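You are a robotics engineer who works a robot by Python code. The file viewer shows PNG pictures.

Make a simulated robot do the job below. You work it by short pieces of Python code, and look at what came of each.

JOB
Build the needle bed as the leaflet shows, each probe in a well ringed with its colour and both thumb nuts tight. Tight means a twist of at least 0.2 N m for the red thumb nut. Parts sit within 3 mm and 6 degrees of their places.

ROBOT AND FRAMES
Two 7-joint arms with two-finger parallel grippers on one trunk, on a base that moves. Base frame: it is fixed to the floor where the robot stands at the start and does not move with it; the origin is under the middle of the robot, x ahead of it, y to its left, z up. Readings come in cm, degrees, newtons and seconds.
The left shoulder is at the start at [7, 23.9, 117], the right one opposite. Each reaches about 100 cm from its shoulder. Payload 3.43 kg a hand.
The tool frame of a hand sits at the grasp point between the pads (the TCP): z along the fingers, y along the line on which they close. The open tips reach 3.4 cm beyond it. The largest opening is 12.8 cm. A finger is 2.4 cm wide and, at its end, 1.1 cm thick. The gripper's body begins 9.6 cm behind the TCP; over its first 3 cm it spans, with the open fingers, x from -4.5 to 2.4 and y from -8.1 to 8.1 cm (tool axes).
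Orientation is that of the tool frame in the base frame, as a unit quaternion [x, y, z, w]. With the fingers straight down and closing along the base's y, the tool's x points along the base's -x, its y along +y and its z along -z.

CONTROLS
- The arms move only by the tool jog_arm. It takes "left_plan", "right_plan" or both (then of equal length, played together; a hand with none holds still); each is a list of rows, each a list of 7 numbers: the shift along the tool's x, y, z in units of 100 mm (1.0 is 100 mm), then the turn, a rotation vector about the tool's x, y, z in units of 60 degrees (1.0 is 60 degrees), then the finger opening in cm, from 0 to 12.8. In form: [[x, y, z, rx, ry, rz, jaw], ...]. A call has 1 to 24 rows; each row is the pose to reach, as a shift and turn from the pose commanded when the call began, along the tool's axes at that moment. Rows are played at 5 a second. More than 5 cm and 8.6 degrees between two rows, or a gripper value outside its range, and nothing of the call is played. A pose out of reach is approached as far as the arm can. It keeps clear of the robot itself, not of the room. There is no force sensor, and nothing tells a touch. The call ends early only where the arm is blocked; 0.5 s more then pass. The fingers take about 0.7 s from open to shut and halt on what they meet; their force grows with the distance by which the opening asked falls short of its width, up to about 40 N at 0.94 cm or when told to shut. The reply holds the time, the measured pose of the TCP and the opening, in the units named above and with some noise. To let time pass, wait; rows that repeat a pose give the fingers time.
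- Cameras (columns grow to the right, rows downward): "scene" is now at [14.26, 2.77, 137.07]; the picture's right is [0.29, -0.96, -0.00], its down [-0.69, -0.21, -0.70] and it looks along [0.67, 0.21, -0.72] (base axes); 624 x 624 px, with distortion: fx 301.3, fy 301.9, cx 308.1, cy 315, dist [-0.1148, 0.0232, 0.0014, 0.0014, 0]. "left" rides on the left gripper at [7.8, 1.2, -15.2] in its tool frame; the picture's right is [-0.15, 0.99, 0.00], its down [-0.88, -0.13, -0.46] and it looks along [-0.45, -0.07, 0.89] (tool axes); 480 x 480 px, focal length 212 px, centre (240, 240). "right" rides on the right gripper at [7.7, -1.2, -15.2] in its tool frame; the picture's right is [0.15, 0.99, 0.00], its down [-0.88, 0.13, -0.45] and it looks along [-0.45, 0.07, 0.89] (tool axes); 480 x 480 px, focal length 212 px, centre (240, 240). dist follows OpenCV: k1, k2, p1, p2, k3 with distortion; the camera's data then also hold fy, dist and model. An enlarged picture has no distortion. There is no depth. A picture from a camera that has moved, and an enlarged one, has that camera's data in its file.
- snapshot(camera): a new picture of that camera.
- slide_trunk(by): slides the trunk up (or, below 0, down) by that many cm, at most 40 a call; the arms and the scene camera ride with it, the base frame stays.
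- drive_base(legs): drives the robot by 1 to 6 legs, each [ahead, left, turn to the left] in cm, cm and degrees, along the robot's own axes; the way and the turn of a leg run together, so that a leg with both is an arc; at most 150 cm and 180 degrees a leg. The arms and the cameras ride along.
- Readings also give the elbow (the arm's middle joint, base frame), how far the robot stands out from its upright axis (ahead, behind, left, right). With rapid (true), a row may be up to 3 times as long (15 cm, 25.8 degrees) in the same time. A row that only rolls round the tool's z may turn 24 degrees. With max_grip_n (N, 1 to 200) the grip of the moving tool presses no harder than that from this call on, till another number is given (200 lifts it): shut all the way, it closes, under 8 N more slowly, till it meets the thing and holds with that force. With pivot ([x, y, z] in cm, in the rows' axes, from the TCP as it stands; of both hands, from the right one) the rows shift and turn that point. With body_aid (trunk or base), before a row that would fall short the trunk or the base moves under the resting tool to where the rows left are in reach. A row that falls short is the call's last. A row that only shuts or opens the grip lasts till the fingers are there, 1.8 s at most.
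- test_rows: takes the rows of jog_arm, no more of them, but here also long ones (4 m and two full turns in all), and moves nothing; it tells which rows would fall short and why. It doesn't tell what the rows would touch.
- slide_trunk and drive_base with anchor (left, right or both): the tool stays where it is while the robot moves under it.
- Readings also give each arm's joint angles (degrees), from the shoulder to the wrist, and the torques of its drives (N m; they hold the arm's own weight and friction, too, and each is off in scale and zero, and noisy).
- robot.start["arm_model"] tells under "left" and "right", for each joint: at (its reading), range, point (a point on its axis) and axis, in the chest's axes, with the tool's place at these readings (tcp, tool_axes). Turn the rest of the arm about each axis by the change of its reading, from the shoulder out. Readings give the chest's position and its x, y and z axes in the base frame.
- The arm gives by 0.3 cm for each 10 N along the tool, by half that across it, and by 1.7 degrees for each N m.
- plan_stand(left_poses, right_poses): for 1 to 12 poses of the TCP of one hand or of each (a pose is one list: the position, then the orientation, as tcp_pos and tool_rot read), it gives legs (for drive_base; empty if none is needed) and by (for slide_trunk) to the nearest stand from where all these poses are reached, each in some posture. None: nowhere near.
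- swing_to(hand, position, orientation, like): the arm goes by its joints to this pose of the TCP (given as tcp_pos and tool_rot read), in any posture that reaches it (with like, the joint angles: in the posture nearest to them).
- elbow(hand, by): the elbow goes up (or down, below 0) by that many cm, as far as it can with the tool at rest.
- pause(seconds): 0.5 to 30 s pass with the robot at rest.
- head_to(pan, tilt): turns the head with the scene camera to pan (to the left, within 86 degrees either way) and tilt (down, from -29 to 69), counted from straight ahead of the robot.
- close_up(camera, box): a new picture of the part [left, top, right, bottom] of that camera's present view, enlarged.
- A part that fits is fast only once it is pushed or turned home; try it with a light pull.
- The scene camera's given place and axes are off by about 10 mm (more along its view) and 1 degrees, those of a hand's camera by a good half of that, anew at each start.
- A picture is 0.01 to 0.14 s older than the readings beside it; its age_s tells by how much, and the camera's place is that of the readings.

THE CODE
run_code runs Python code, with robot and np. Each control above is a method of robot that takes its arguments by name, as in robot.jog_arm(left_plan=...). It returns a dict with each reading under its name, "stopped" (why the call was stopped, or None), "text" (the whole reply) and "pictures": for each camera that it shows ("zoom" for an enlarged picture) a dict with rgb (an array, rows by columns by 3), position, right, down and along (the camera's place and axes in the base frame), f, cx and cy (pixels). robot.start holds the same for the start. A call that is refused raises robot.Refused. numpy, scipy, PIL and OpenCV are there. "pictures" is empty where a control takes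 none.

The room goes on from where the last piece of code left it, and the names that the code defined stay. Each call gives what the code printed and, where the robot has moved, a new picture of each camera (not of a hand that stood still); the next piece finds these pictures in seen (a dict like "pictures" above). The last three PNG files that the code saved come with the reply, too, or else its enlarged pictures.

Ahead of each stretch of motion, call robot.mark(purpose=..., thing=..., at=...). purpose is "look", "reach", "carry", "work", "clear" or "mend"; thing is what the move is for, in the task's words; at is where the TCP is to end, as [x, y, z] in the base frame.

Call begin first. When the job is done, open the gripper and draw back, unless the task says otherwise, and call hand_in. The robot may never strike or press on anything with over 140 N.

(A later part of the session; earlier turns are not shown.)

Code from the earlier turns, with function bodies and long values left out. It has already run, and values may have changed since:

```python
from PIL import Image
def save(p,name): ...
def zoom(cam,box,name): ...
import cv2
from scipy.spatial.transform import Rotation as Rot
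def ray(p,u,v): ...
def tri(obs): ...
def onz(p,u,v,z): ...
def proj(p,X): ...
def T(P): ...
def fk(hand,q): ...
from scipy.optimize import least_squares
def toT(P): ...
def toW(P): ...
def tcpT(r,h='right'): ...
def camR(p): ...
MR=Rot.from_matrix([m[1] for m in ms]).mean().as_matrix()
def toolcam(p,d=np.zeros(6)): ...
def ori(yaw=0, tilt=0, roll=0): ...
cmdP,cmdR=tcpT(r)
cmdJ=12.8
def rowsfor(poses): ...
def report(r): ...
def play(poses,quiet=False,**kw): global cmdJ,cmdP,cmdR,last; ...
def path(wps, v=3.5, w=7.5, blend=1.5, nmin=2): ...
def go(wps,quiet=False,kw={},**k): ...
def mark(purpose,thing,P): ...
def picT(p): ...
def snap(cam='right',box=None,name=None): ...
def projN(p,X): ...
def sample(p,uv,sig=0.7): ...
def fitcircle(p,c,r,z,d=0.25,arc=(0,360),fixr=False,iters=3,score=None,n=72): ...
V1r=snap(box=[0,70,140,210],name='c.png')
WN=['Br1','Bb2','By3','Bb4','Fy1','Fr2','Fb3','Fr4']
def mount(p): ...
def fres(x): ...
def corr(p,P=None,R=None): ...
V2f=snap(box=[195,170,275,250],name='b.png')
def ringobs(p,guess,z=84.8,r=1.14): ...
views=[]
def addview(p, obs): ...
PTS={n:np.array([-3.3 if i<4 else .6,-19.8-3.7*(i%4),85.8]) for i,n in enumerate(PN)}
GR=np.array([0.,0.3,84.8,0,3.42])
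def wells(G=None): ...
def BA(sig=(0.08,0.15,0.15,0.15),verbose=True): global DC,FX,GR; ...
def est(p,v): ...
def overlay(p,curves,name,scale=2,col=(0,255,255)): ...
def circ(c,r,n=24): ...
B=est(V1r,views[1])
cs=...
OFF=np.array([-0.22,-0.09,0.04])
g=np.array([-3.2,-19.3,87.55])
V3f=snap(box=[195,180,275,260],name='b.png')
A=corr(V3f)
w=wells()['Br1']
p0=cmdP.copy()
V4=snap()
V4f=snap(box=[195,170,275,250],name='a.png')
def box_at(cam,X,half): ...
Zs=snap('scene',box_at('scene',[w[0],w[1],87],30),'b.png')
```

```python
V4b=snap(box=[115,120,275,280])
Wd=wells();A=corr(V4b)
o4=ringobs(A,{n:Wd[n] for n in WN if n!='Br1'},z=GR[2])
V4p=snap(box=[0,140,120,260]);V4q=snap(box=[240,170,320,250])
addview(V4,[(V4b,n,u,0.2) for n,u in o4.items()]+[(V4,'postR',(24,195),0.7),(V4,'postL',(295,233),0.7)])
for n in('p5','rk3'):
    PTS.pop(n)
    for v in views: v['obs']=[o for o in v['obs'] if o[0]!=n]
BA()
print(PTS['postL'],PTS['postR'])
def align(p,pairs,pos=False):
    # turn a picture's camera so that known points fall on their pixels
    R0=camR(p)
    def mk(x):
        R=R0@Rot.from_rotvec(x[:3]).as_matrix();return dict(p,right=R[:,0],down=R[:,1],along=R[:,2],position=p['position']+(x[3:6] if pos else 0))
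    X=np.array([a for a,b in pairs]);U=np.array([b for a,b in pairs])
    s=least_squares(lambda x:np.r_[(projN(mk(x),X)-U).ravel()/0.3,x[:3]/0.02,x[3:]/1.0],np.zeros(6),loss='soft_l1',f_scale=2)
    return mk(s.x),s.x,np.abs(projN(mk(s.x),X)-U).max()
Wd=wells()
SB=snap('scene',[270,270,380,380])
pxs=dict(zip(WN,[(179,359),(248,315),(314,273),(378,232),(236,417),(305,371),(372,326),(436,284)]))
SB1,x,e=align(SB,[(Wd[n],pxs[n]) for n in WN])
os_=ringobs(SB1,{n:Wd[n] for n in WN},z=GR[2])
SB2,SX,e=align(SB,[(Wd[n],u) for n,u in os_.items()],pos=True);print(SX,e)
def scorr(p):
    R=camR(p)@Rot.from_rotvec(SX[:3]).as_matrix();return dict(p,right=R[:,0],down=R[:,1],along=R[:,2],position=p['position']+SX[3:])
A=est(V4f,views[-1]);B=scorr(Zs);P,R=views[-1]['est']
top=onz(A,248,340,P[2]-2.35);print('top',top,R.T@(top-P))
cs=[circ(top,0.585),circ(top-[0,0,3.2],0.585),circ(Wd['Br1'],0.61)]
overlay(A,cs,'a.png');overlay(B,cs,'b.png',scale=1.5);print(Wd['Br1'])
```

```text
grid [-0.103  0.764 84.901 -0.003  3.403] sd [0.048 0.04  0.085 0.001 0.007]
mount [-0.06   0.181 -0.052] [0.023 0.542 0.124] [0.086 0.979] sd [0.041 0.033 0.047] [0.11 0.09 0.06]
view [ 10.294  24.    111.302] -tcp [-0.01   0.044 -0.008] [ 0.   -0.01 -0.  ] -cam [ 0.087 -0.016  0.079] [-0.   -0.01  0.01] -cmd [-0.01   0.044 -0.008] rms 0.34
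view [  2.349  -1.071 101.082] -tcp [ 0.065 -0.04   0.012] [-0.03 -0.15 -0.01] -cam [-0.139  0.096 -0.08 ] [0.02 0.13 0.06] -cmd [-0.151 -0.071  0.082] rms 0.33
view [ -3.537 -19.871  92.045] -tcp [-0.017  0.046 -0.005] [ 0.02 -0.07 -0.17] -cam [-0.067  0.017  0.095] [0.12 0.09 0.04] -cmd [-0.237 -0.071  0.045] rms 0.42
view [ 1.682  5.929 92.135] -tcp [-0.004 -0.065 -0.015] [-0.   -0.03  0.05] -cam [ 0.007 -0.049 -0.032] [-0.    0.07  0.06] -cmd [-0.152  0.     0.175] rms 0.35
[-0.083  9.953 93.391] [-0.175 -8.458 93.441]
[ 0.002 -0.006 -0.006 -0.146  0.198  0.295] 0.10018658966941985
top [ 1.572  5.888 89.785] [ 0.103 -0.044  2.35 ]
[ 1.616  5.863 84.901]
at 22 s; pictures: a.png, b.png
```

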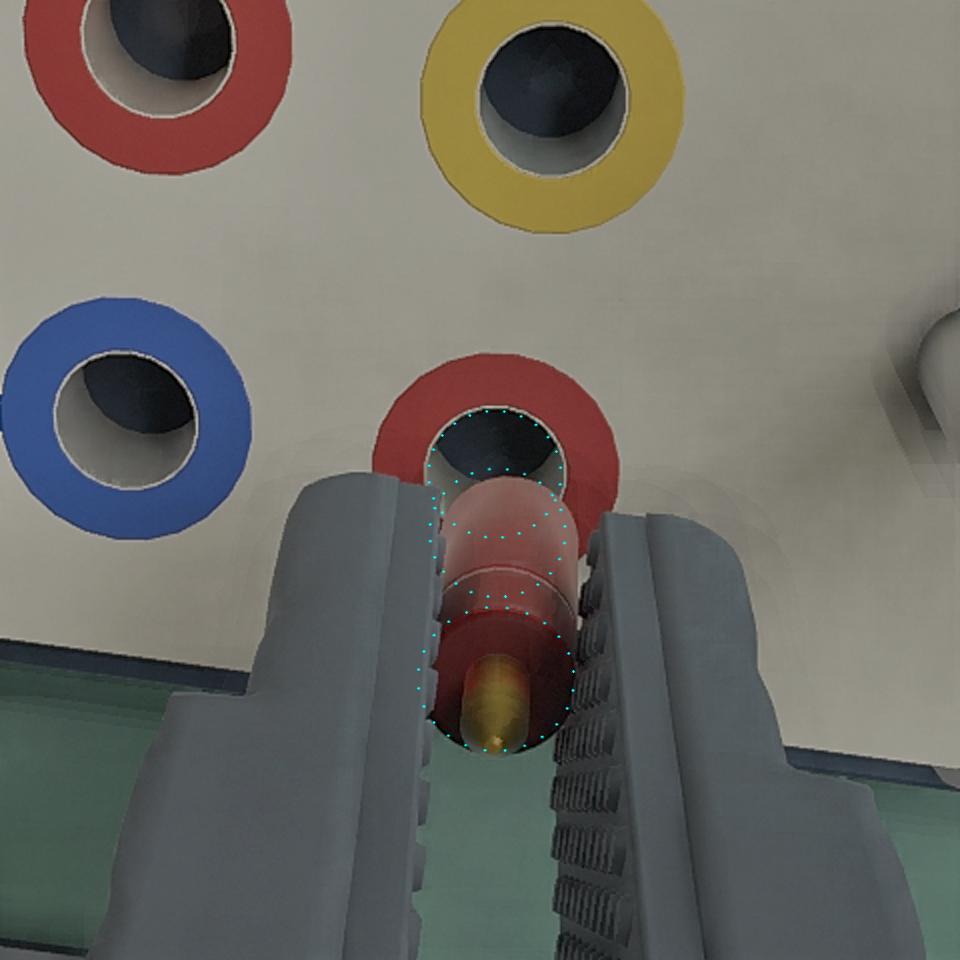

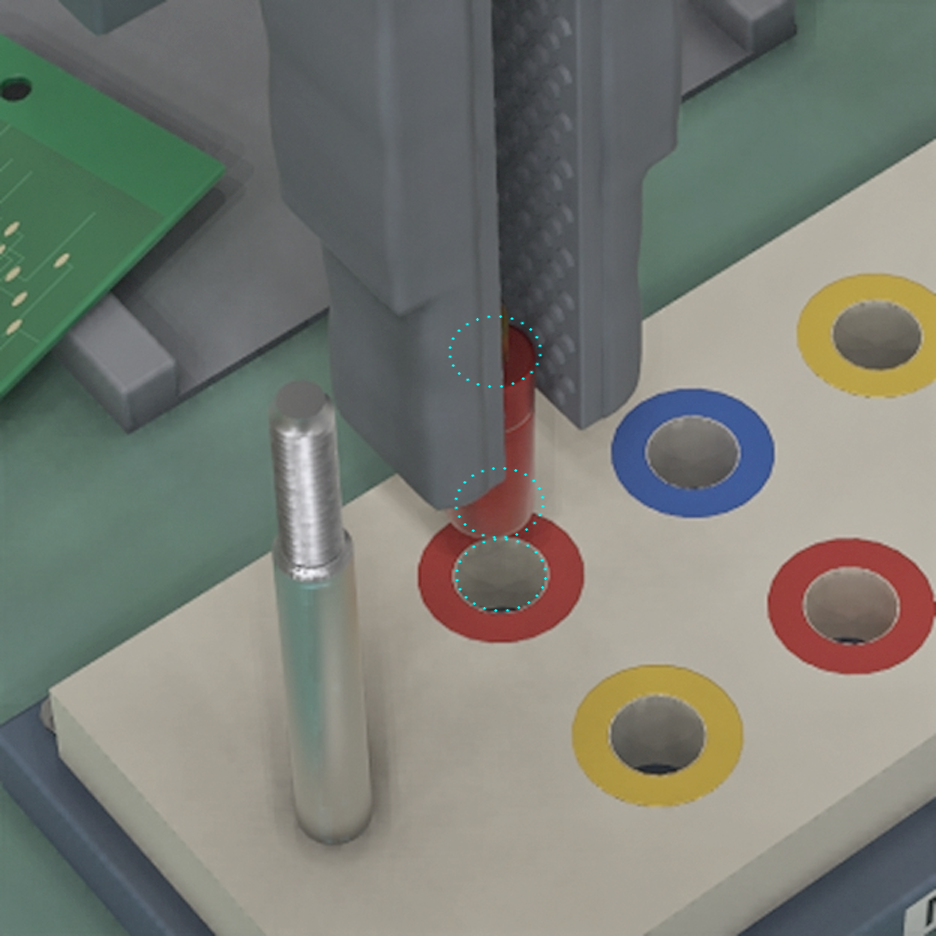

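```python
def crop(p,X,half,name,curves=(),out=800):
    u=projN(p,X)[0];x0,y0=int(u[0]-half),int(u[1]-half);n=p['rgb'].shape[0];x0=int(np.clip(x0,0,n-2*half));y0=int(np.clip(y0,0,n-2*half))
    q=dict(p,rgb=p['rgb'][y0:y0+2*half,x0:x0+2*half],cx=p['cx']-x0,cy=p['cy']-y0);overlay(q,curves,name,scale=out/(2*half))
zb=top[2]-3.1
c,rr,e=fitcircle(A,[1.64,6.0],0.57,zb,d=0.15,arc=(125,235),fixr=True);print(c,rr,e)
c2,rr,e=fitcircle(A,[1.64,6.0],0.57,zb,d=0.12,arc=(95,240));print(c2,rr,e)
ct,rt,e=fitcircle(A,top,0.585,top[2],d=0.1,arc=(-50,50),fixr=True);print(ct,rt,e)
cw,rw,e=fitcircle(A,Wd['Fy1'],0.62,GR[2],d=0.1);print(cw,rw,e,Wd['Fy1'])
crop(A,c,80,'a.png',[circ(c,0.57),circ(ct,0.585)]);crop(B,c,90,'b.png',[circ(c,0.57),circ(ct,0.585)])
```

```text
[ 1.578  5.989 86.685] 0.57 0.0033877402993828243
[ 1.611  5.99  86.685] 0.5988586655482153 0.0017538401088720845
[ 1.606  5.912 89.785] 0.585 0.00263578868109815
[-1.791  5.878 84.901] 0.6294994260654295 0.002078891564378793 [-1.787  5.874 84.901]
at 22 s; pictures: a.png, b.png
```

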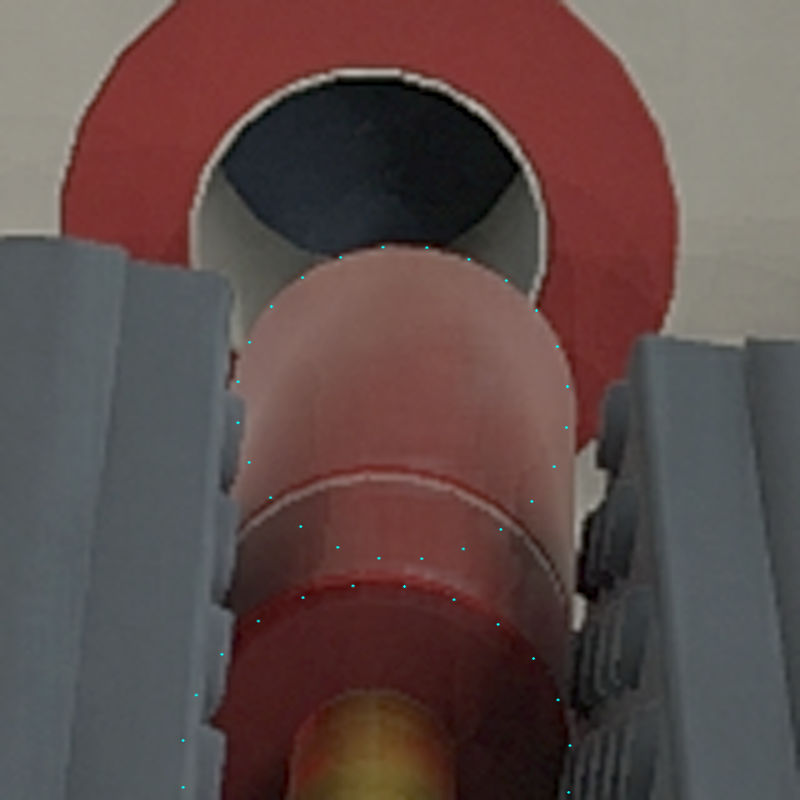

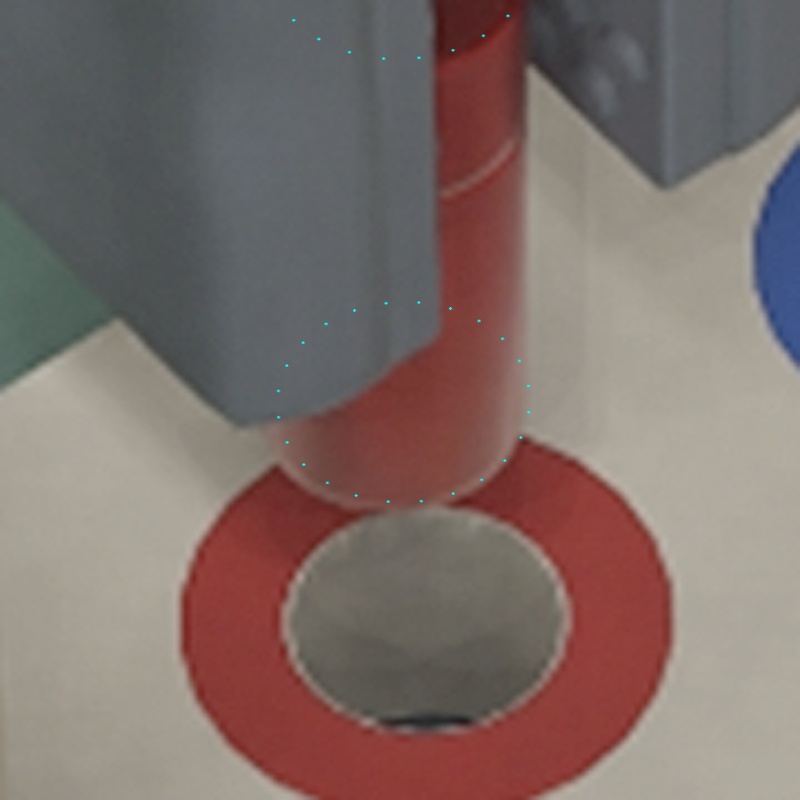

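```python
def locate(names,extra=()):
    # camera pose against the bed from the rings in view; returns the tool's pose
    p=snap();A=corr(p);Wd=wells();U=projN(A,np.array([Wd[n] for n in WN]))
    c=(U.min(0)+U.max(0))/2;h=max((U.max(0)-U.min(0)).max()/2+22,40);c=np.clip(c,h,480-h)
    z=snap(box=[c[0]-h,c[1]-h,c[0]+h,c[1]+h]);A=corr(z);o={}
    for n in names:
        cc,rr,e=fitcircle(A,Wd[n],1.135,GR[2],d=0.3)
        if e<0.012 and abs(rr-1.135)<0.04: o[n]=projN(A,cc)[0]
    v=addview(z,[(z,n,u,0.2) for n,u in o.items()])
    X=np.array([Wd[n] for n in o]);Uo=np.array(list(o.values()))
    def pose(x): return v['tcp'][0]+x[:3],Rot.from_rotvec(x[3:]).as_matrix()@v['tcp'][1]
    def f(x):
        P,R=pose(x)
        return np.r_[(projN(corr(z,P,R),X)-Uo).ravel()/0.2,x[:3]/0.06,x[3:]/np.radians(.15),(P-v['camtcp'][0])/0.1,Rot.from_matrix(R@v['camtcp'][1].T).as_rotvec()/np.radians(.15)]
    s=least_squares(f,np.zeros(6),x_scale=[1,1,1,.05,.05,.05]);v['est']=pose(s.x);v['d']=s.x
    print('located',len(o),v['est'][0],'-tcp',s.x[:3],'-cmd',v['est'][0]-cmdP,'px',np.abs(s.fun[:2*len(o)]).max().round(1)*0.2)
    return v
def probe_end(v,zt=5.47,name=None):
    P,R=v['est'];A=est(snap(box=[195,170,275,250]),v)
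    g=P+R@[0.05,0.03,zt];c,rr,e=fitcircle(A,g,0.595,g[2],d=0.25,arc=(115+YAW,240+YAW),fixr=True)
    if name: crop(A,c,110,name,[circ(c,0.595)])
    return c,e
YAW=0
go([(cmdP+[-0.02,-0.12,-0.8],ori(0),0),(cmdP+[-0.02,-0.12,-1.4],ori(0),0)],v=0.8,blend=0)
v=locate([n for n in WN if n!='Br1']);c,e=probe_end(v,name='a.png');print(c,e,c-wells()['Br1'])
Zs=scorr(snap('scene',box_at('scene',[w[0],w[1],87],30)));crop(Zs,c,90,'b.png',[circ(c,0.595),circ(wells()['Br1'],0.63)])
```

```text
t 23.8 stop None tcp [ 1.623  5.784 90.64 ] err [-0.191 -0.024  0.08 ] rot err [ 0.08  0.21 -0.04] w 1.07 elbow [-10. -26. 118.]
   q [94.7, 61.7, -100.4, 136.3, -92.9, 84.0, -104.9] tau [17.08, -1.88, 8.21, -0.43, 0.18, 0.04, 0.21]
located 7 [ 1.688  5.809 90.704] -tcp [0.065 0.025 0.064] -cmd [-0.126  0.     0.144] px 0.18000000000000002
[ 1.461  5.854 85.234] 0.0033824834194839393 [-0.155 -0.009  0.334]
at 24 s; pictures: scene, right, a.png, b.png
```

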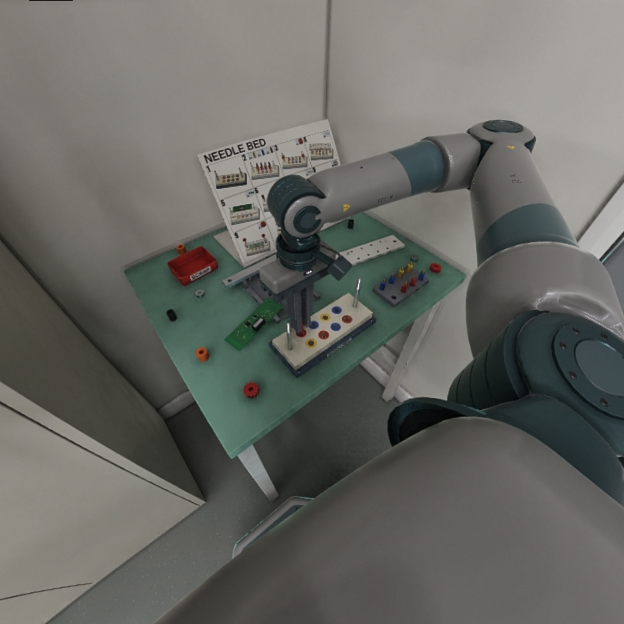

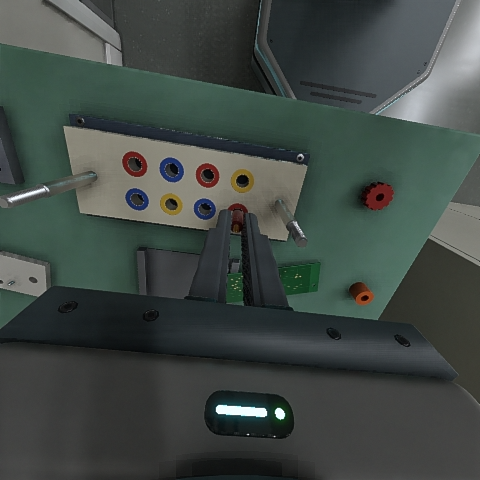

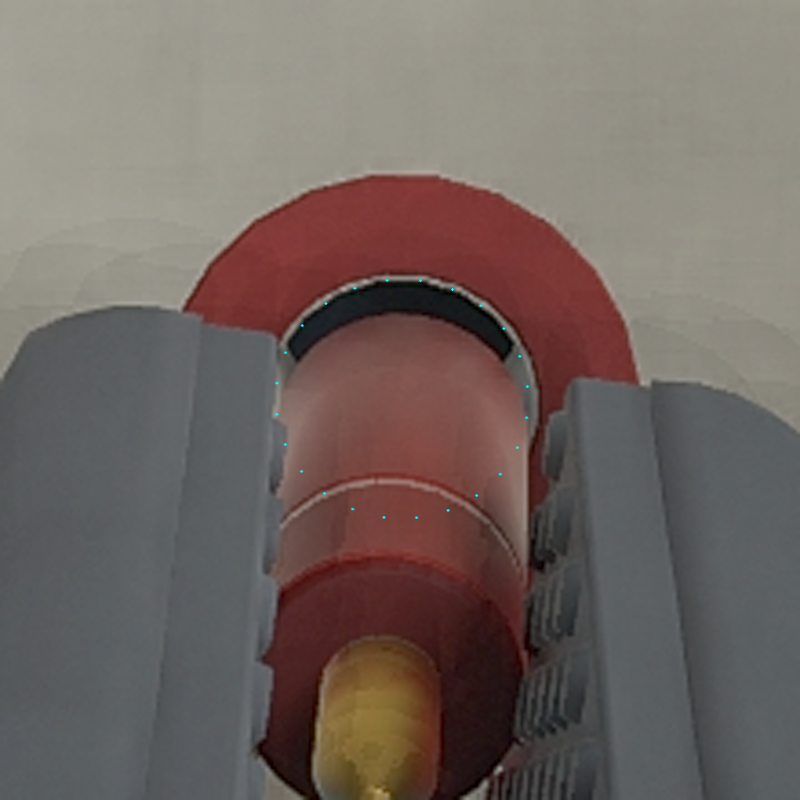

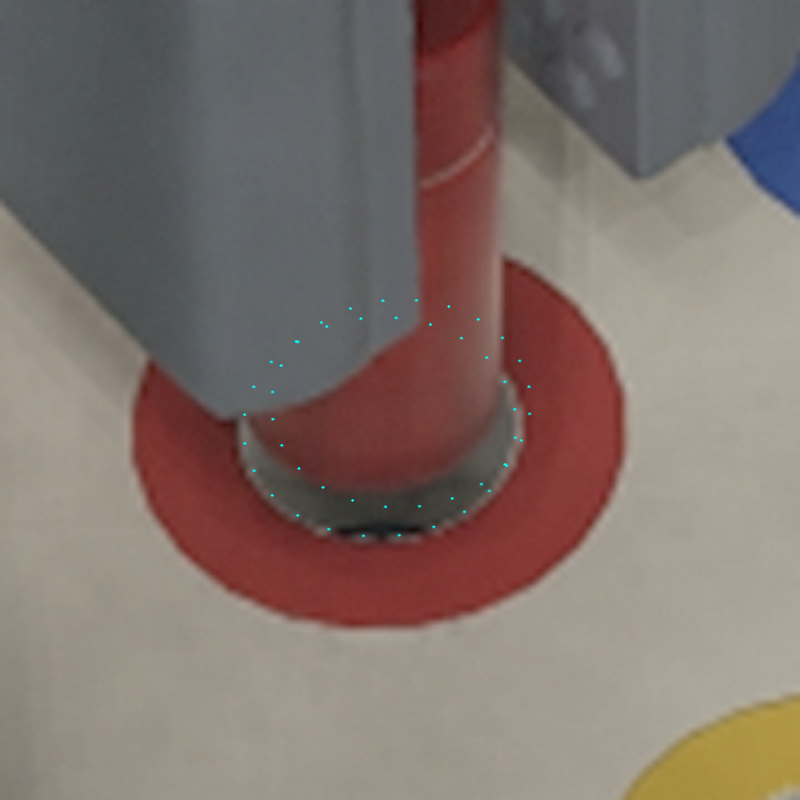

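```python
p0=cmdP.copy()
r=go([(p0+[0,0,-0.85],ori(0),0)],v=0.4,blend=0)
e=tcpT(r)[0][2]-cmdP[2]
if e<0.3:
    r=go([(p0+[0,0,-1.95],ori(0),0)],v=0.5,blend=0)
v=locate([n for n in WN if n!='Br1'])
A=est(snap(box=[195,170,275,250]),v);crop(A,wells()['Br1'],130,'a.png')
Zs=scorr(snap('scene',box_at('scene',[w[0],w[1],87],30)));crop(Zs,wells()['Br1']+[0,0,1],120,'b.png')
```

```text
t 24.9 stop None tcp [ 1.661  5.844 89.81 ] err [-0.153  0.035  0.1  ] rot err [-0.03  0.25 -0.04] w 1.07 elbow [-10. -25. 118.]
   q [93.6, 61.6, -100.8, 136.2, -94.3, 83.4, -104.8] tau [17.22, -2.09, 7.92, -0.4, 0.17, -0.06, 0.16]
t 26.0 stop None tcp [ 1.616  5.883 88.96 ] err [-0.198  0.074  0.35 ] rot err [ 0.04  0.11 -0.04] w 1.07 elbow [-10. -26. 117.]
   q [92.5, 61.5, -101.2, 136.0, -95.6, 82.9, -104.7] tau [15.17, -0.91, 6.91, -0.15, 0.24, -0.09, 0.16]
located 7 [ 1.675  5.814 88.972] -tcp [ 0.059 -0.069  0.012] -cmd [-0.139  0.006  0.362] px 0.18000000000000002
at 26 s; pictures: scene, right, a.png, b.png
```

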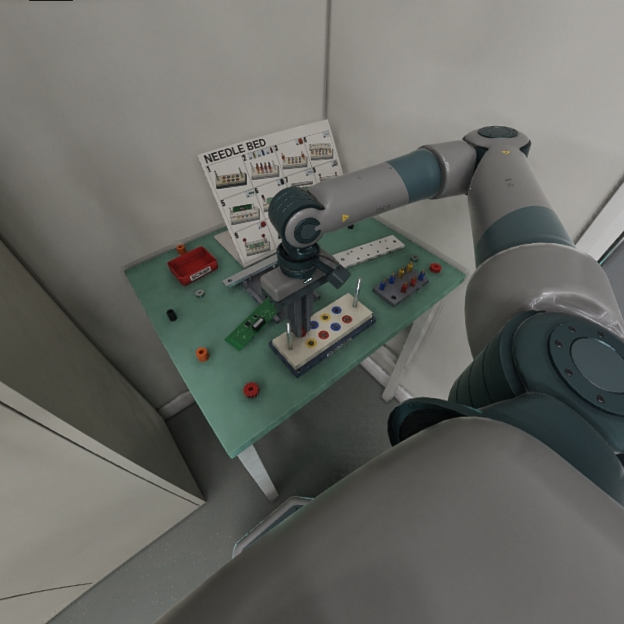

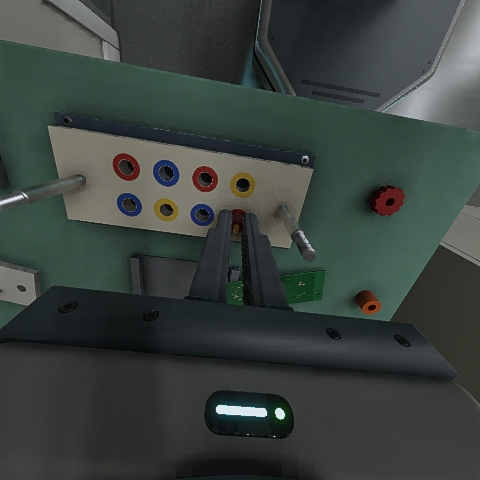

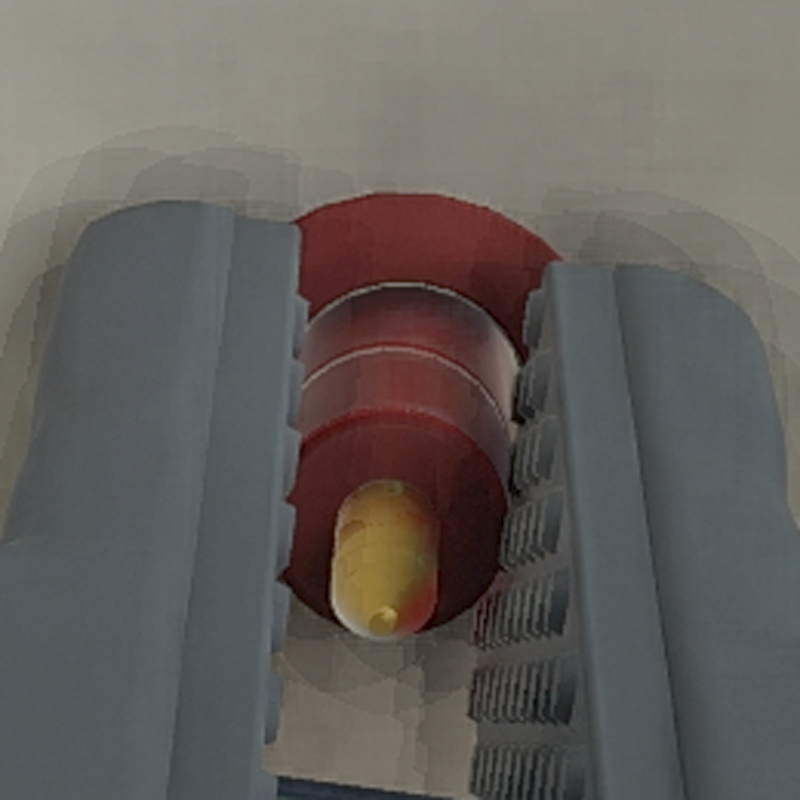

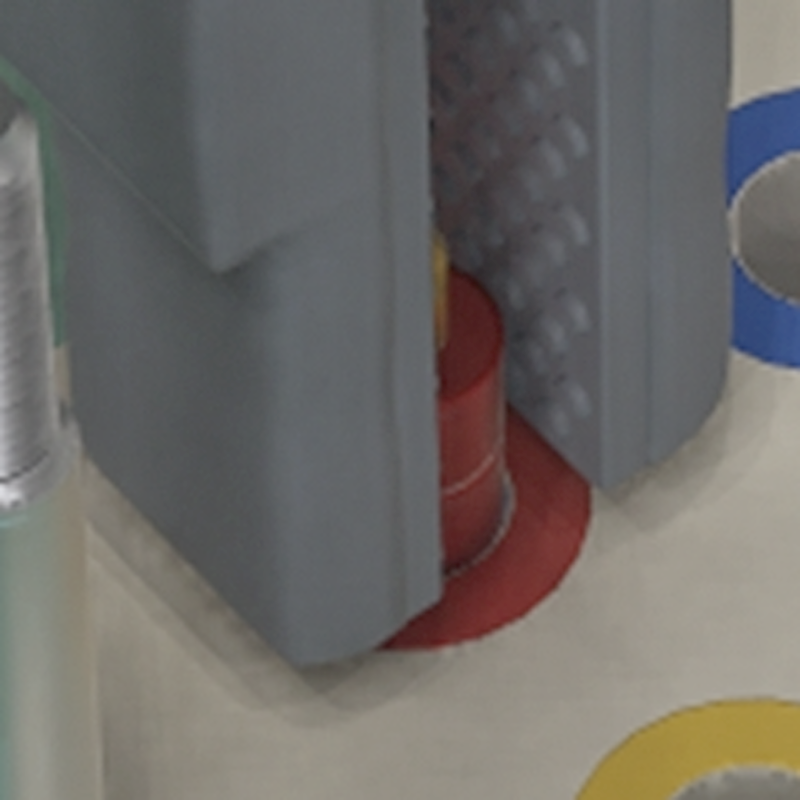

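```python
A=est(V4f,views[3]);Wd=wells()
for dep in (1.4,1.5,1.6,1.8,2.0):
    for n in ('Fy1','Bb2'):
        c,rr,e=fitcircle(A,Wd[n],0.62,GR[2]-dep,d=0.12,arc=(-40,40) if n=='Fy1' else (-70,0),fixr=True);print(dep,n,c-Wd[n],round(e,4))
crop(A,Wd['Bb2'],70,'a.png',[circ(Wd['Bb2']-[0,0,1.6],0.62),circ(Wd['Bb2'],0.62)])
zoom('scene',[275,160,315,200],'b.png')
```

```text
1.4 Fy1 [-0.031 -0.002 -1.4  ] 0.0021
1.4 Bb2 [-0.062  0.022 -1.4  ] 0.0024
1.5 Fy1 [-0.011  0.003 -1.5  ] 0.0022
1.5 Bb2 [-0.029  0.01  -1.5  ] 0.0021
1.6 Fy1 [ 0.009  0.007 -1.6  ] 0.0023
1.6 Bb2 [ 0.004 -0.002 -1.6  ] 0.0021
1.8 Fy1 [ 0.049  0.015 -1.8  ] 0.0021
1.8 Bb2 [ 0.071 -0.025 -1.8  ] 0.0022
2.0 Fy1 [ 0.088  0.023 -2.   ] 0.0022
2.0 Bb2 [ 0.138 -0.049 -2.   ] 0.0022
at 26 s; pictures: a.png, b.png
```

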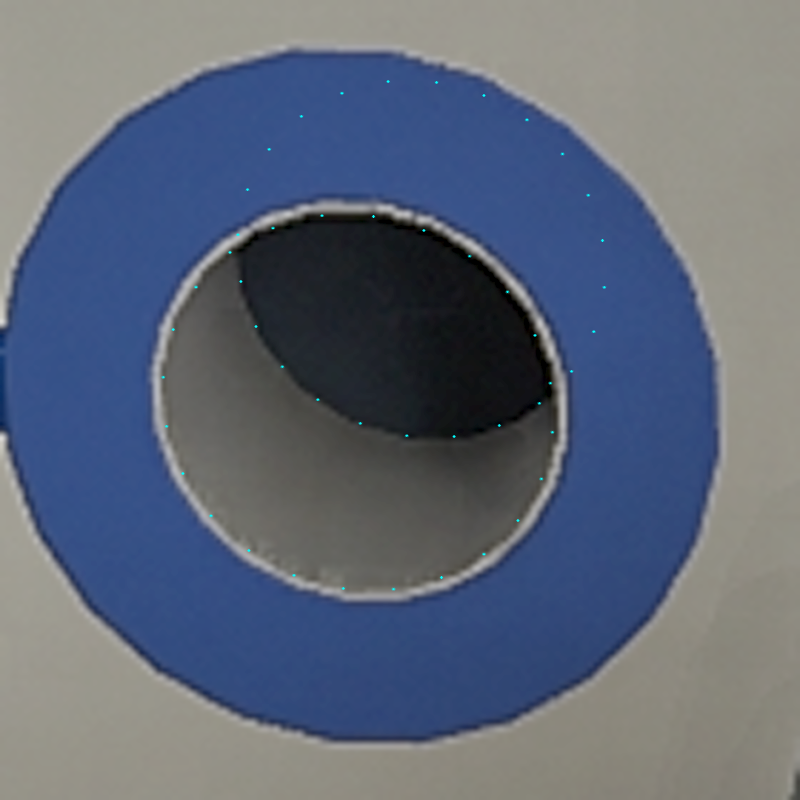

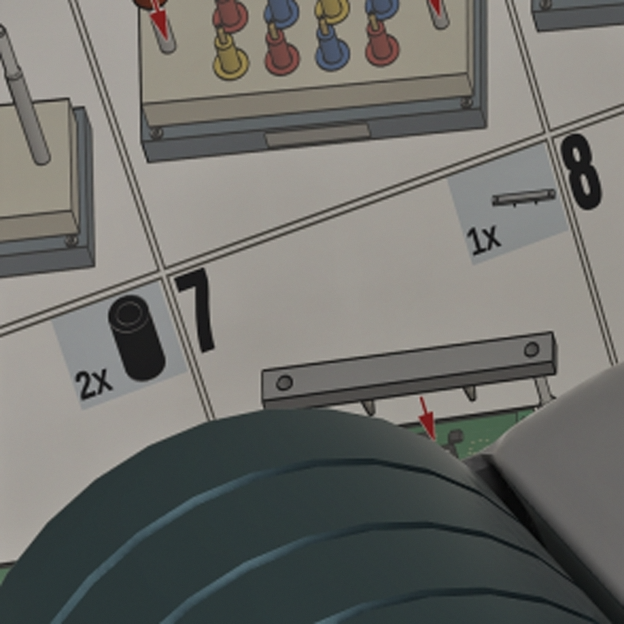

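```python
def probe_top(v,zt=2.35):
    P,R=v['est'];A=est(snap(box=[195,180,275,260]),v)
    g=P+R@[0.05,0.0,zt];c,rr,e=fitcircle(A,g,0.595,g[2],d=0.2,arc=(-45+YAW,45+YAW),fixr=True);return c,R.T@(c-P),e
print(probe_top(v))
r=go([(cmdP+[0,0,-0.4],ori(0),0)],v=0.3,blend=0)
v=locate([n for n in WN if n!='Br1']);print(probe_top(v))
A=est(snap(box=[195,170,275,250]),v);crop(A,wells()['Br1'],130,'a.png')
Zs=scorr(snap('scene',box_at('scene',[w[0],w[1],87],30)));crop(Zs,wells()['Br1']+[0,0,1],120,'b.png')
```

```text
(array([ 1.594,  5.794, 86.622]), array([ 0.079, -0.021,  2.35 ]), 0.016200316050992813)
t 26.6 stop None tcp [ 1.606  5.918 88.93 ] err [-0.208  0.109  0.72 ] rot err [ 0.    0.   -0.04] w 1.07 elbow [-10. -26. 117.]
   q [92.4, 61.5, -101.2, 136.0, -95.8, 82.8, -104.7] tau [11.95, -1.97, 4.27, -0.53, 0.14, -0.18, 0.2]
located 7 [ 1.663  5.858 88.949] -tcp [ 0.056 -0.06   0.019] -cmd [-0.151  0.049  0.739] px 0.13999999999999999
(array([ 1.594,  5.846, 86.599]), array([ 0.071, -0.012,  2.35 ]), 0.011923555699128396)
at 27 s; pictures: scene, a.png, b.png
```

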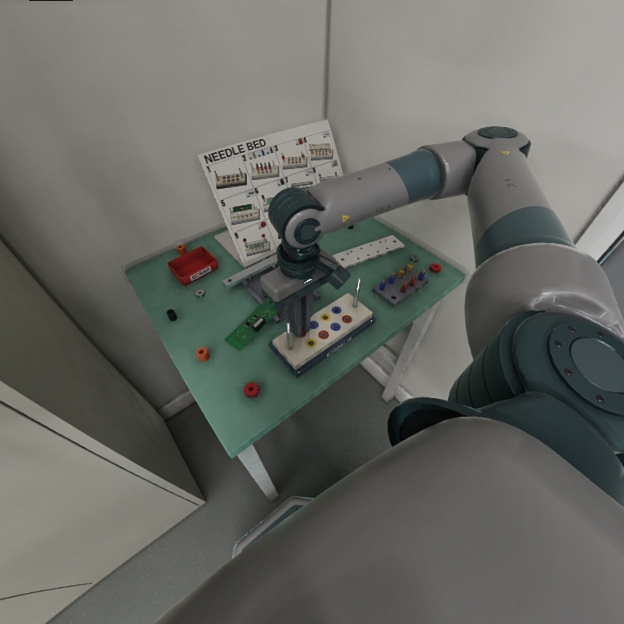

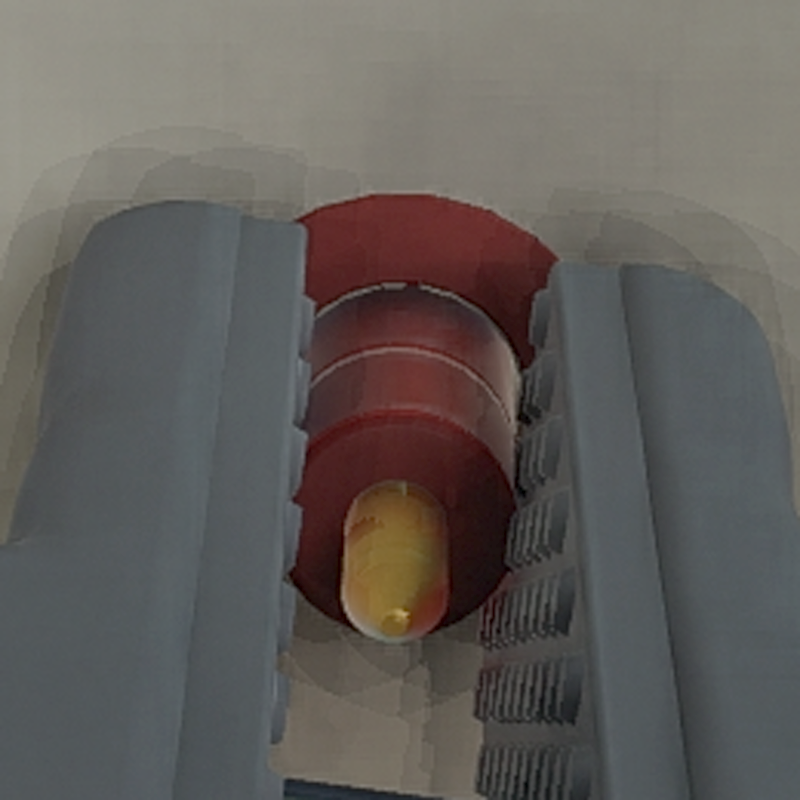

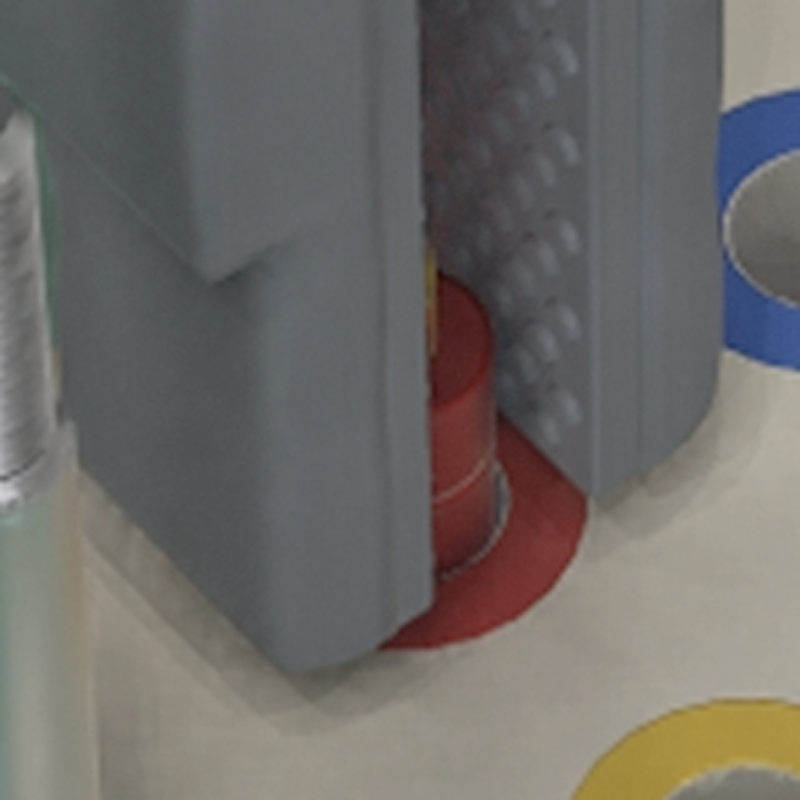

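```python
mark('work','red probe',[w[0],w[1],89])
r=go([(np.r_[cmdP[:2],89.07],ori(0),0)],v=0.4,blend=0)
v=locate([n for n in WN if n!='Br1']);print(probe_top(v))
A=est(snap(box=[195,170,275,250]),v);crop(A,wells()['Br1'],130,'a.png')
```

```text
t 27.8 stop None tcp [ 1.564  5.808 89.19 ] err [-0.25 -0.    0.12] rot err [ 0.08  0.21 -0.04] w 1.07 elbow [-10. -26. 117.]
   q [92.6, 61.6, -100.8, 136.0, -95.2, 83.1, -104.9] tau [18.24, -0.55, 8.42, -0.69, 0.07, 0.28, 0.16]
located 7 [ 1.684  5.815 89.15 ] -tcp [ 0.119  0.007 -0.04 ] -cmd [-0.13   0.006  0.08 ] px 0.16000000000000003
(array([ 1.603,  5.811, 86.8  ]), array([ 0.075, -0.008,  2.35 ]), 0.004777740275988651)
at 28 s; pictures: scene, a.png
```

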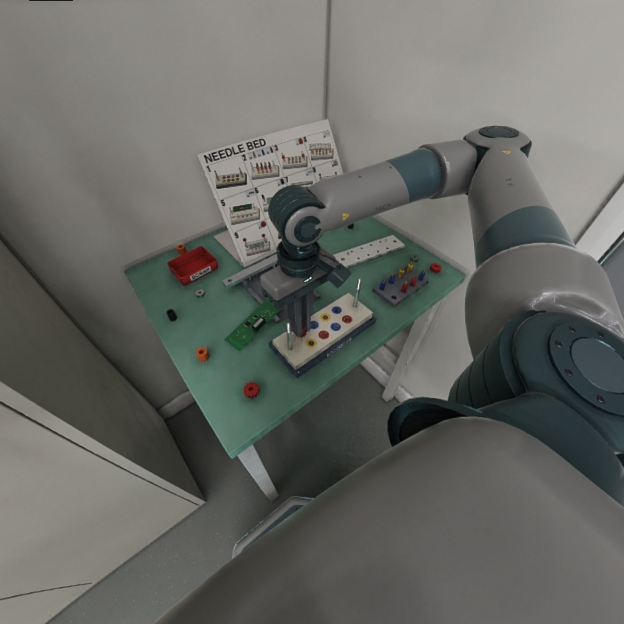

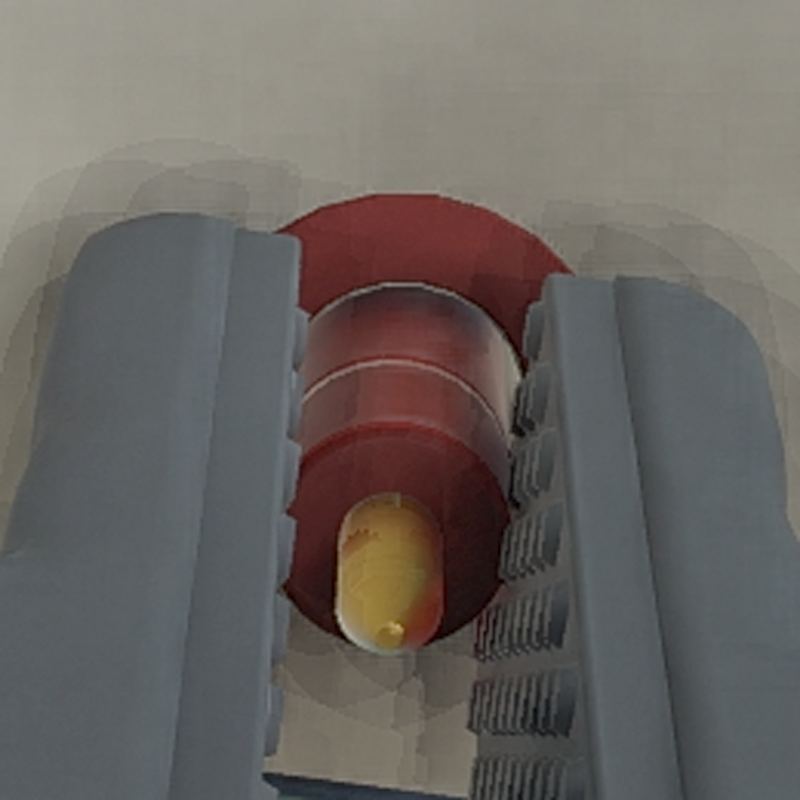

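```python
POSTS=[np.array([-0.085,9.95]),np.array([-0.15,-8.46])]
def clearance(poses):
    # least gap between the fingers (and a held probe) and the two posts
    m=99
    seq=[(cmdP,cmdR,cmdJ)]+list(poses)
    for (P0,R0,j0),(P1,R1_,j1) in zip(seq,seq[1:]):
        for a in (0.33,0.66,1):
            P=P0+(P1-P0)*a+[-0.15,0,0.1];R=R1_;j=max(j0,j1,1.2)
            for po in POSTS:
                for z in np.arange(85,93.5,0.7):
                    q=R.T@(np.r_[po,z]-P);th_=1.15 if q[2]>0.5 else 2.2
                    d=np.linalg.norm([max(abs(q[0])-1.25,0),max(abs(q[1])-j/2-th_,0),max(q[2]-3.4,0)])-0.5;m=min(m,d)
    return round(m,2)
RACK={'p0':[-3.25,-19.22],'p1':[-3.22,-22.85],'p2':[-3.2,-26.55],'p3':[-3.2,-30.17],'p4':[0.76,-19.27],'p5':[0.76,-22.9],'p6':[0.76,-26.56],'p7':[0.76,-30.17]}
OFFR=np.array([-0.23,-0.08,0.06]);OFFB=np.array([-0.135,0.0,0.14])
YAW=-10
def to_rack(pn,colour):
    g=np.r_[RACK[pn],91.3]-OFFR;p0=cmdP.copy();side=3.6 if p0[0]>0 else -3.6
    mark('reach',colour+' probe',np.r_[RACK[pn],87.6])
    wps=[(np.r_[p0[:2],92.3],cmdR,cmdJ)]
    if p0[1]>-3: wps+=[([side,-4,93.3],ori(YAW),2.1)]
    else: wps+=[([side,-4.8,93.3],ori(YAW),2.0)]
    wps+=[([side,-12.5,93.3],ori(YAW),2.2),(g+[0,0.5,1.0],ori(YAW),2.2),(g,ori(YAW),2.2)]
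    ps=path(wps,v=3.2,blend=1.0);cl=clearance(ps);print('clearance',cl,len(ps));assert cl>0.25
    return play(ps)
def see_probe(pn,name='a.png'):
    p=snap(box=[195,170,275,250]);P,R=p['tcp'];Rc=camR(p)@MR.T
    P=np.r_[cmdP[:2]+OFFR[:2],(P[2]+cmdP[2]+OFFR[2])/2];R=Rot.from_matrix([R,Rc]).mean().as_matrix()
    A=corr(p,P,R);c,rr,e=fitcircle(A,RACK[pn],0.595,85.25,d=0.22,arc=(-105+YAW,105+YAW),fixr=True)
    crop(A,c,110,name,[circ(c,0.595)],out=500);print(pn,'top',c,'fit',round(e,4),'from guess',c[:2]-RACK[pn]);return c,e
play([(np.r_[cmdP[:2],88.75],cmdR,0),(np.r_[cmdP[:2],88.6],cmdR,0)])
mark('clear','red probe',cmdP+[0,0,3.5])
play([(cmdP,cmdR,1.9)],quiet=True)
to_rack('p4','blue')
c,e=see_probe('p4')
Zs=scorr(snap('scene',[270,270,380,380],'b.png'))
```

```text
t 28.4 stop None tcp [ 1.524  5.777 88.99 ] err [-0.29  -0.031  0.39 ] rot err [ 0.15  0.07 -0.04] w 1.07 elbow [-10. -26. 117.]
   q [94.1, 61.5, -102.6, 136.2, -95.1, 82.3, -104.7] tau [16.71, -2.21, 6.82, -0.41, 0.13, -0.05, 0.16]
clearance 0.61 12
t 31.9 stop None tcp [  0.688 -19.374  91.27 ] err [-0.302 -0.184  0.03 ] rot err [ 0.26 -0.25  0.1 ] w 2.13 elbow [-30. -33. 117.]
   q [93.0, 90.6, -96.0, 118.8, -91.5, 87.2, -141.3] tau [9.34, -1.46, 8.87, -0.46, 0.2, -0.02, 0.18]
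p4 top [  0.713 -19.24   85.25 ] fit 0.0076 from guess [-0.047  0.03 ]
at 32 s; pictures: scene, right, a.png, b.png
```

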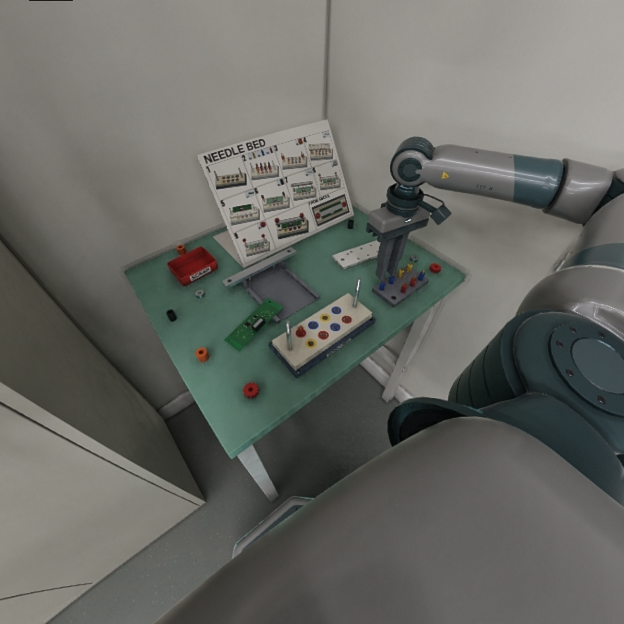

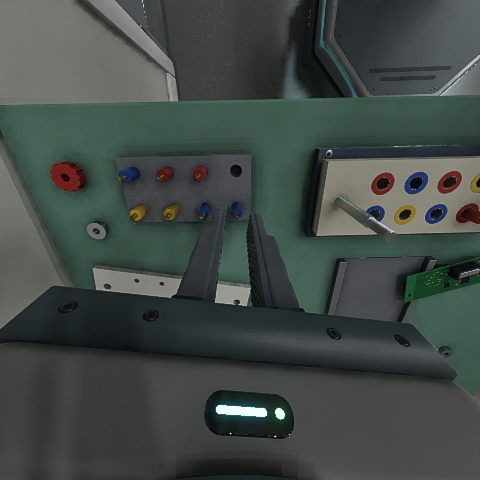

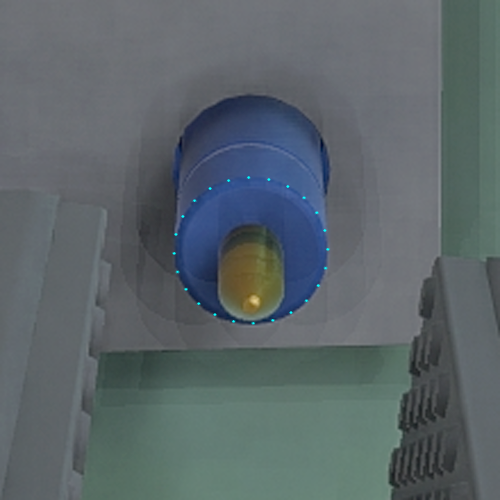

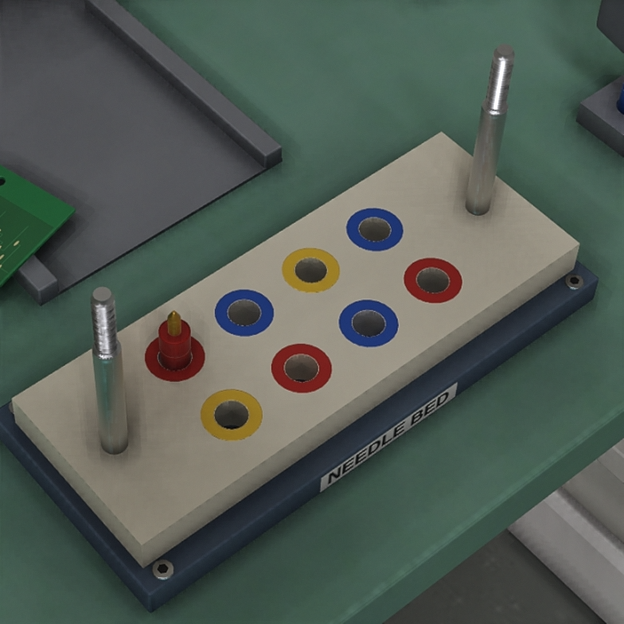

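```python
DONE=['Br1']
def pick_carry(c,wn,colour):
    g=np.r_[c[:2],87.62]-OFFR
    mark('reach',colour+' probe',g+OFFR)
    ps=path([(g+[0,0,2.4],ori(YAW),2.1),(g,ori(YAW),2.1)],v=1.6,blend=0.5)
    play(ps,quiet=True)
    r=play([(cmdP,cmdR,0)],quiet=True,max_grip_n=25);print('grip',r['right_gripper_width'])
    assert 0.95<r['right_gripper_width']<1.25
    w=wells()[wn];side=3.6 if w[0]>0 else -3.6;h=np.r_[w[:2],91.5]-OFFB
    mark('carry',colour+' probe',np.r_[w[:2],89])
    wps=[(g+[0,0,2],ori(YAW),0),(g+[0,0,5.5],ori(YAW),0),([side,-12.5,94.3],ori(YAW),0),([side,-4.8,94.3],ori(YAW),0),(h+[0,0,2.5],ori(YAW),0),(h,ori(YAW),0)]
    ps=path(wps,v=3,blend=0.9);cl=clearance(ps);print('clearance',cl,len(ps));assert cl>0.25
    return play(ps)
def aim(wn):
    v=locate([n for n in WN if n!=wn]);P,R=v['est'];A=est(snap(box=[195,170,275,250]),v)
    g=P+R@[0.02,0.03,2.37];ct,rr,et=fitcircle(A,g,0.595,g[2],d=0.15,arc=(-50+YAW,50+YAW),fixr=True)
    g=P+R@[0.02,0.03,5.55];c,rr,e=fitcircle(A,g,0.595,g[2],d=0.18,arc=(115+YAW,240+YAW),fixr=True)
    w=wells()[wn];crop(A,c,110,'b.png',[circ(c,0.595),circ(ct,0.595),circ(w,0.63)],out=600)
    Zs=scorr(snap('scene',box_at('scene',w+[0,0,2],30)));crop(Zs,c,100,'c.png',[circ(c,0.595),circ(w,0.63)],out=600)
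    print('end in tool',R.T@(c-P),'fit',round(e,4),'top in tool',R.T@(ct-P),round(et,4),'end-well',c-w);return c-w,e
pick_carry(c,'Bb2','blue');d,e=aim('Bb2')
```

```text
grip 1.11
clearance 1.61 12
t 36.8 stop None tcp [ 1.57   2.477 91.54 ] err [-0.169  0.017  0.18 ] rot err [ 0.21 -0.1   0.1 ] w 1.1 elbow [-14. -28. 118.]
   q [97.0, 67.0, -100.9, 135.7, -91.3, 84.8, -101.1] tau [15.58, -2.46, 7.62, -0.57, 0.2, -0.04, 0.12]
located 7 [ 1.586  2.44  91.506] -tcp [ 0.015 -0.038 -0.034] -cmd [-0.153 -0.02   0.146] px 0.16000000000000003
end in tool [-0.037 -0.009  5.55 ] fit 0.0023 top in tool [ 0.    -0.006  2.37 ] 0.0047 end-well [ 0.024 -0.018  1.055]
at 37 s; pictures: scene, right, b.png, c.png
```

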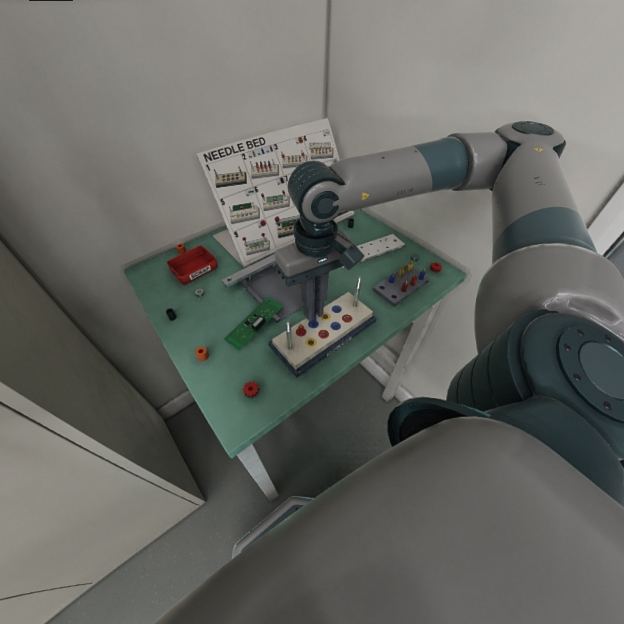

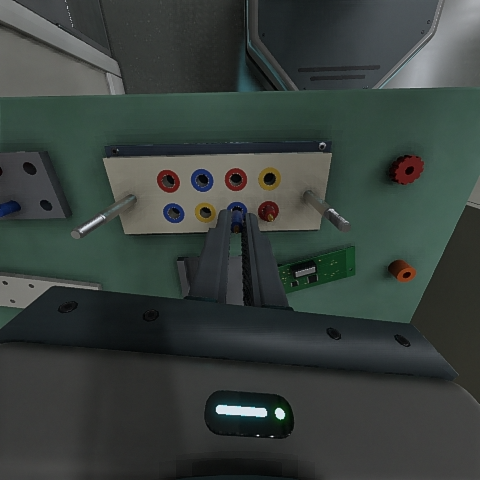

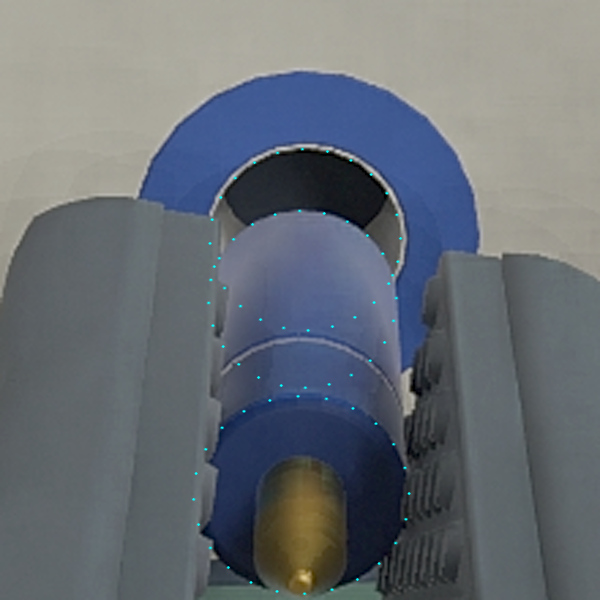

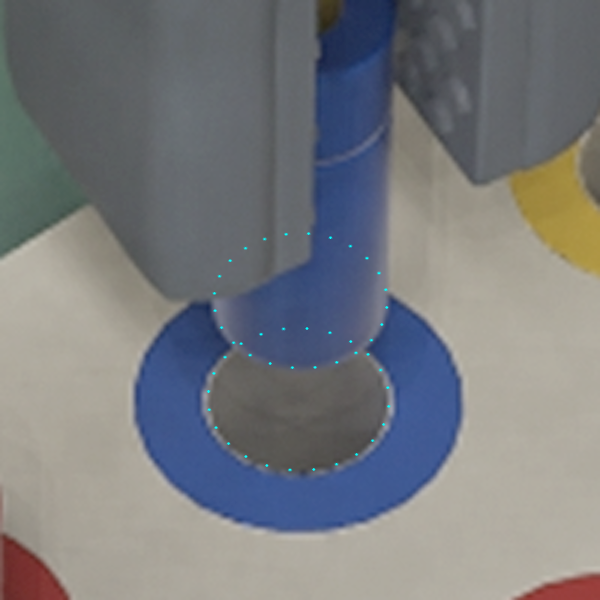

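```python
def insert(d,wn,colour):
    p0=cmdP.copy();xy=p0[:2]-d[:2]
    r=play([(np.r_[xy,z],ori(YAW),0) for z in (90.9,90.5,90.15,89.7,89.2,88.8,88.5)])
    z=tcpT(r)[0][2];print('seat z',z)
    assert 88.75<z<89.15
    DONE.append(wn);mark('clear',colour+' probe',cmdP+[0,0,3.5])
    play([(np.r_[xy,88.7],cmdR,1.9),(np.r_[xy,88.9],cmdR,1.9)],quiet=True)
insert(d,'Bb2','blue');to_rack('p6','yellow');c,e=see_probe('p6')
```

```text
t 38.6 stop None tcp [ 1.439  2.433 88.96 ] err [-0.277 -0.045  0.46 ] rot err [ 0.21 -0.35  0.1 ] w 1.1 elbow [-14. -28. 117.]
   q [93.7, 66.9, -102.0, 135.4, -95.3, 82.7, -100.8] tau [12.16, -2.4, 5.57, -0.56, 0.26, -0.15, 0.18]
seat z 88.95999999999998
clearance 1.31 13
t 42.7 stop None tcp [  0.936 -26.558  91.28 ] err [-0.054 -0.078  0.04 ] rot err [ 0.2   0.16 -0.04] w 2.19 elbow [-32. -33. 117.]
   q [91.9, 93.2, -94.4, 108.6, -90.7, 87.7, -154.1] tau [8.61, -0.75, 9.73, -0.81, 0.15, 0.09, 0.18]
p6 top [  0.828 -26.468  85.25 ] fit 0.0289 from guess [0.068 0.092]
at 43 s; pictures: scene, right, a.png
```

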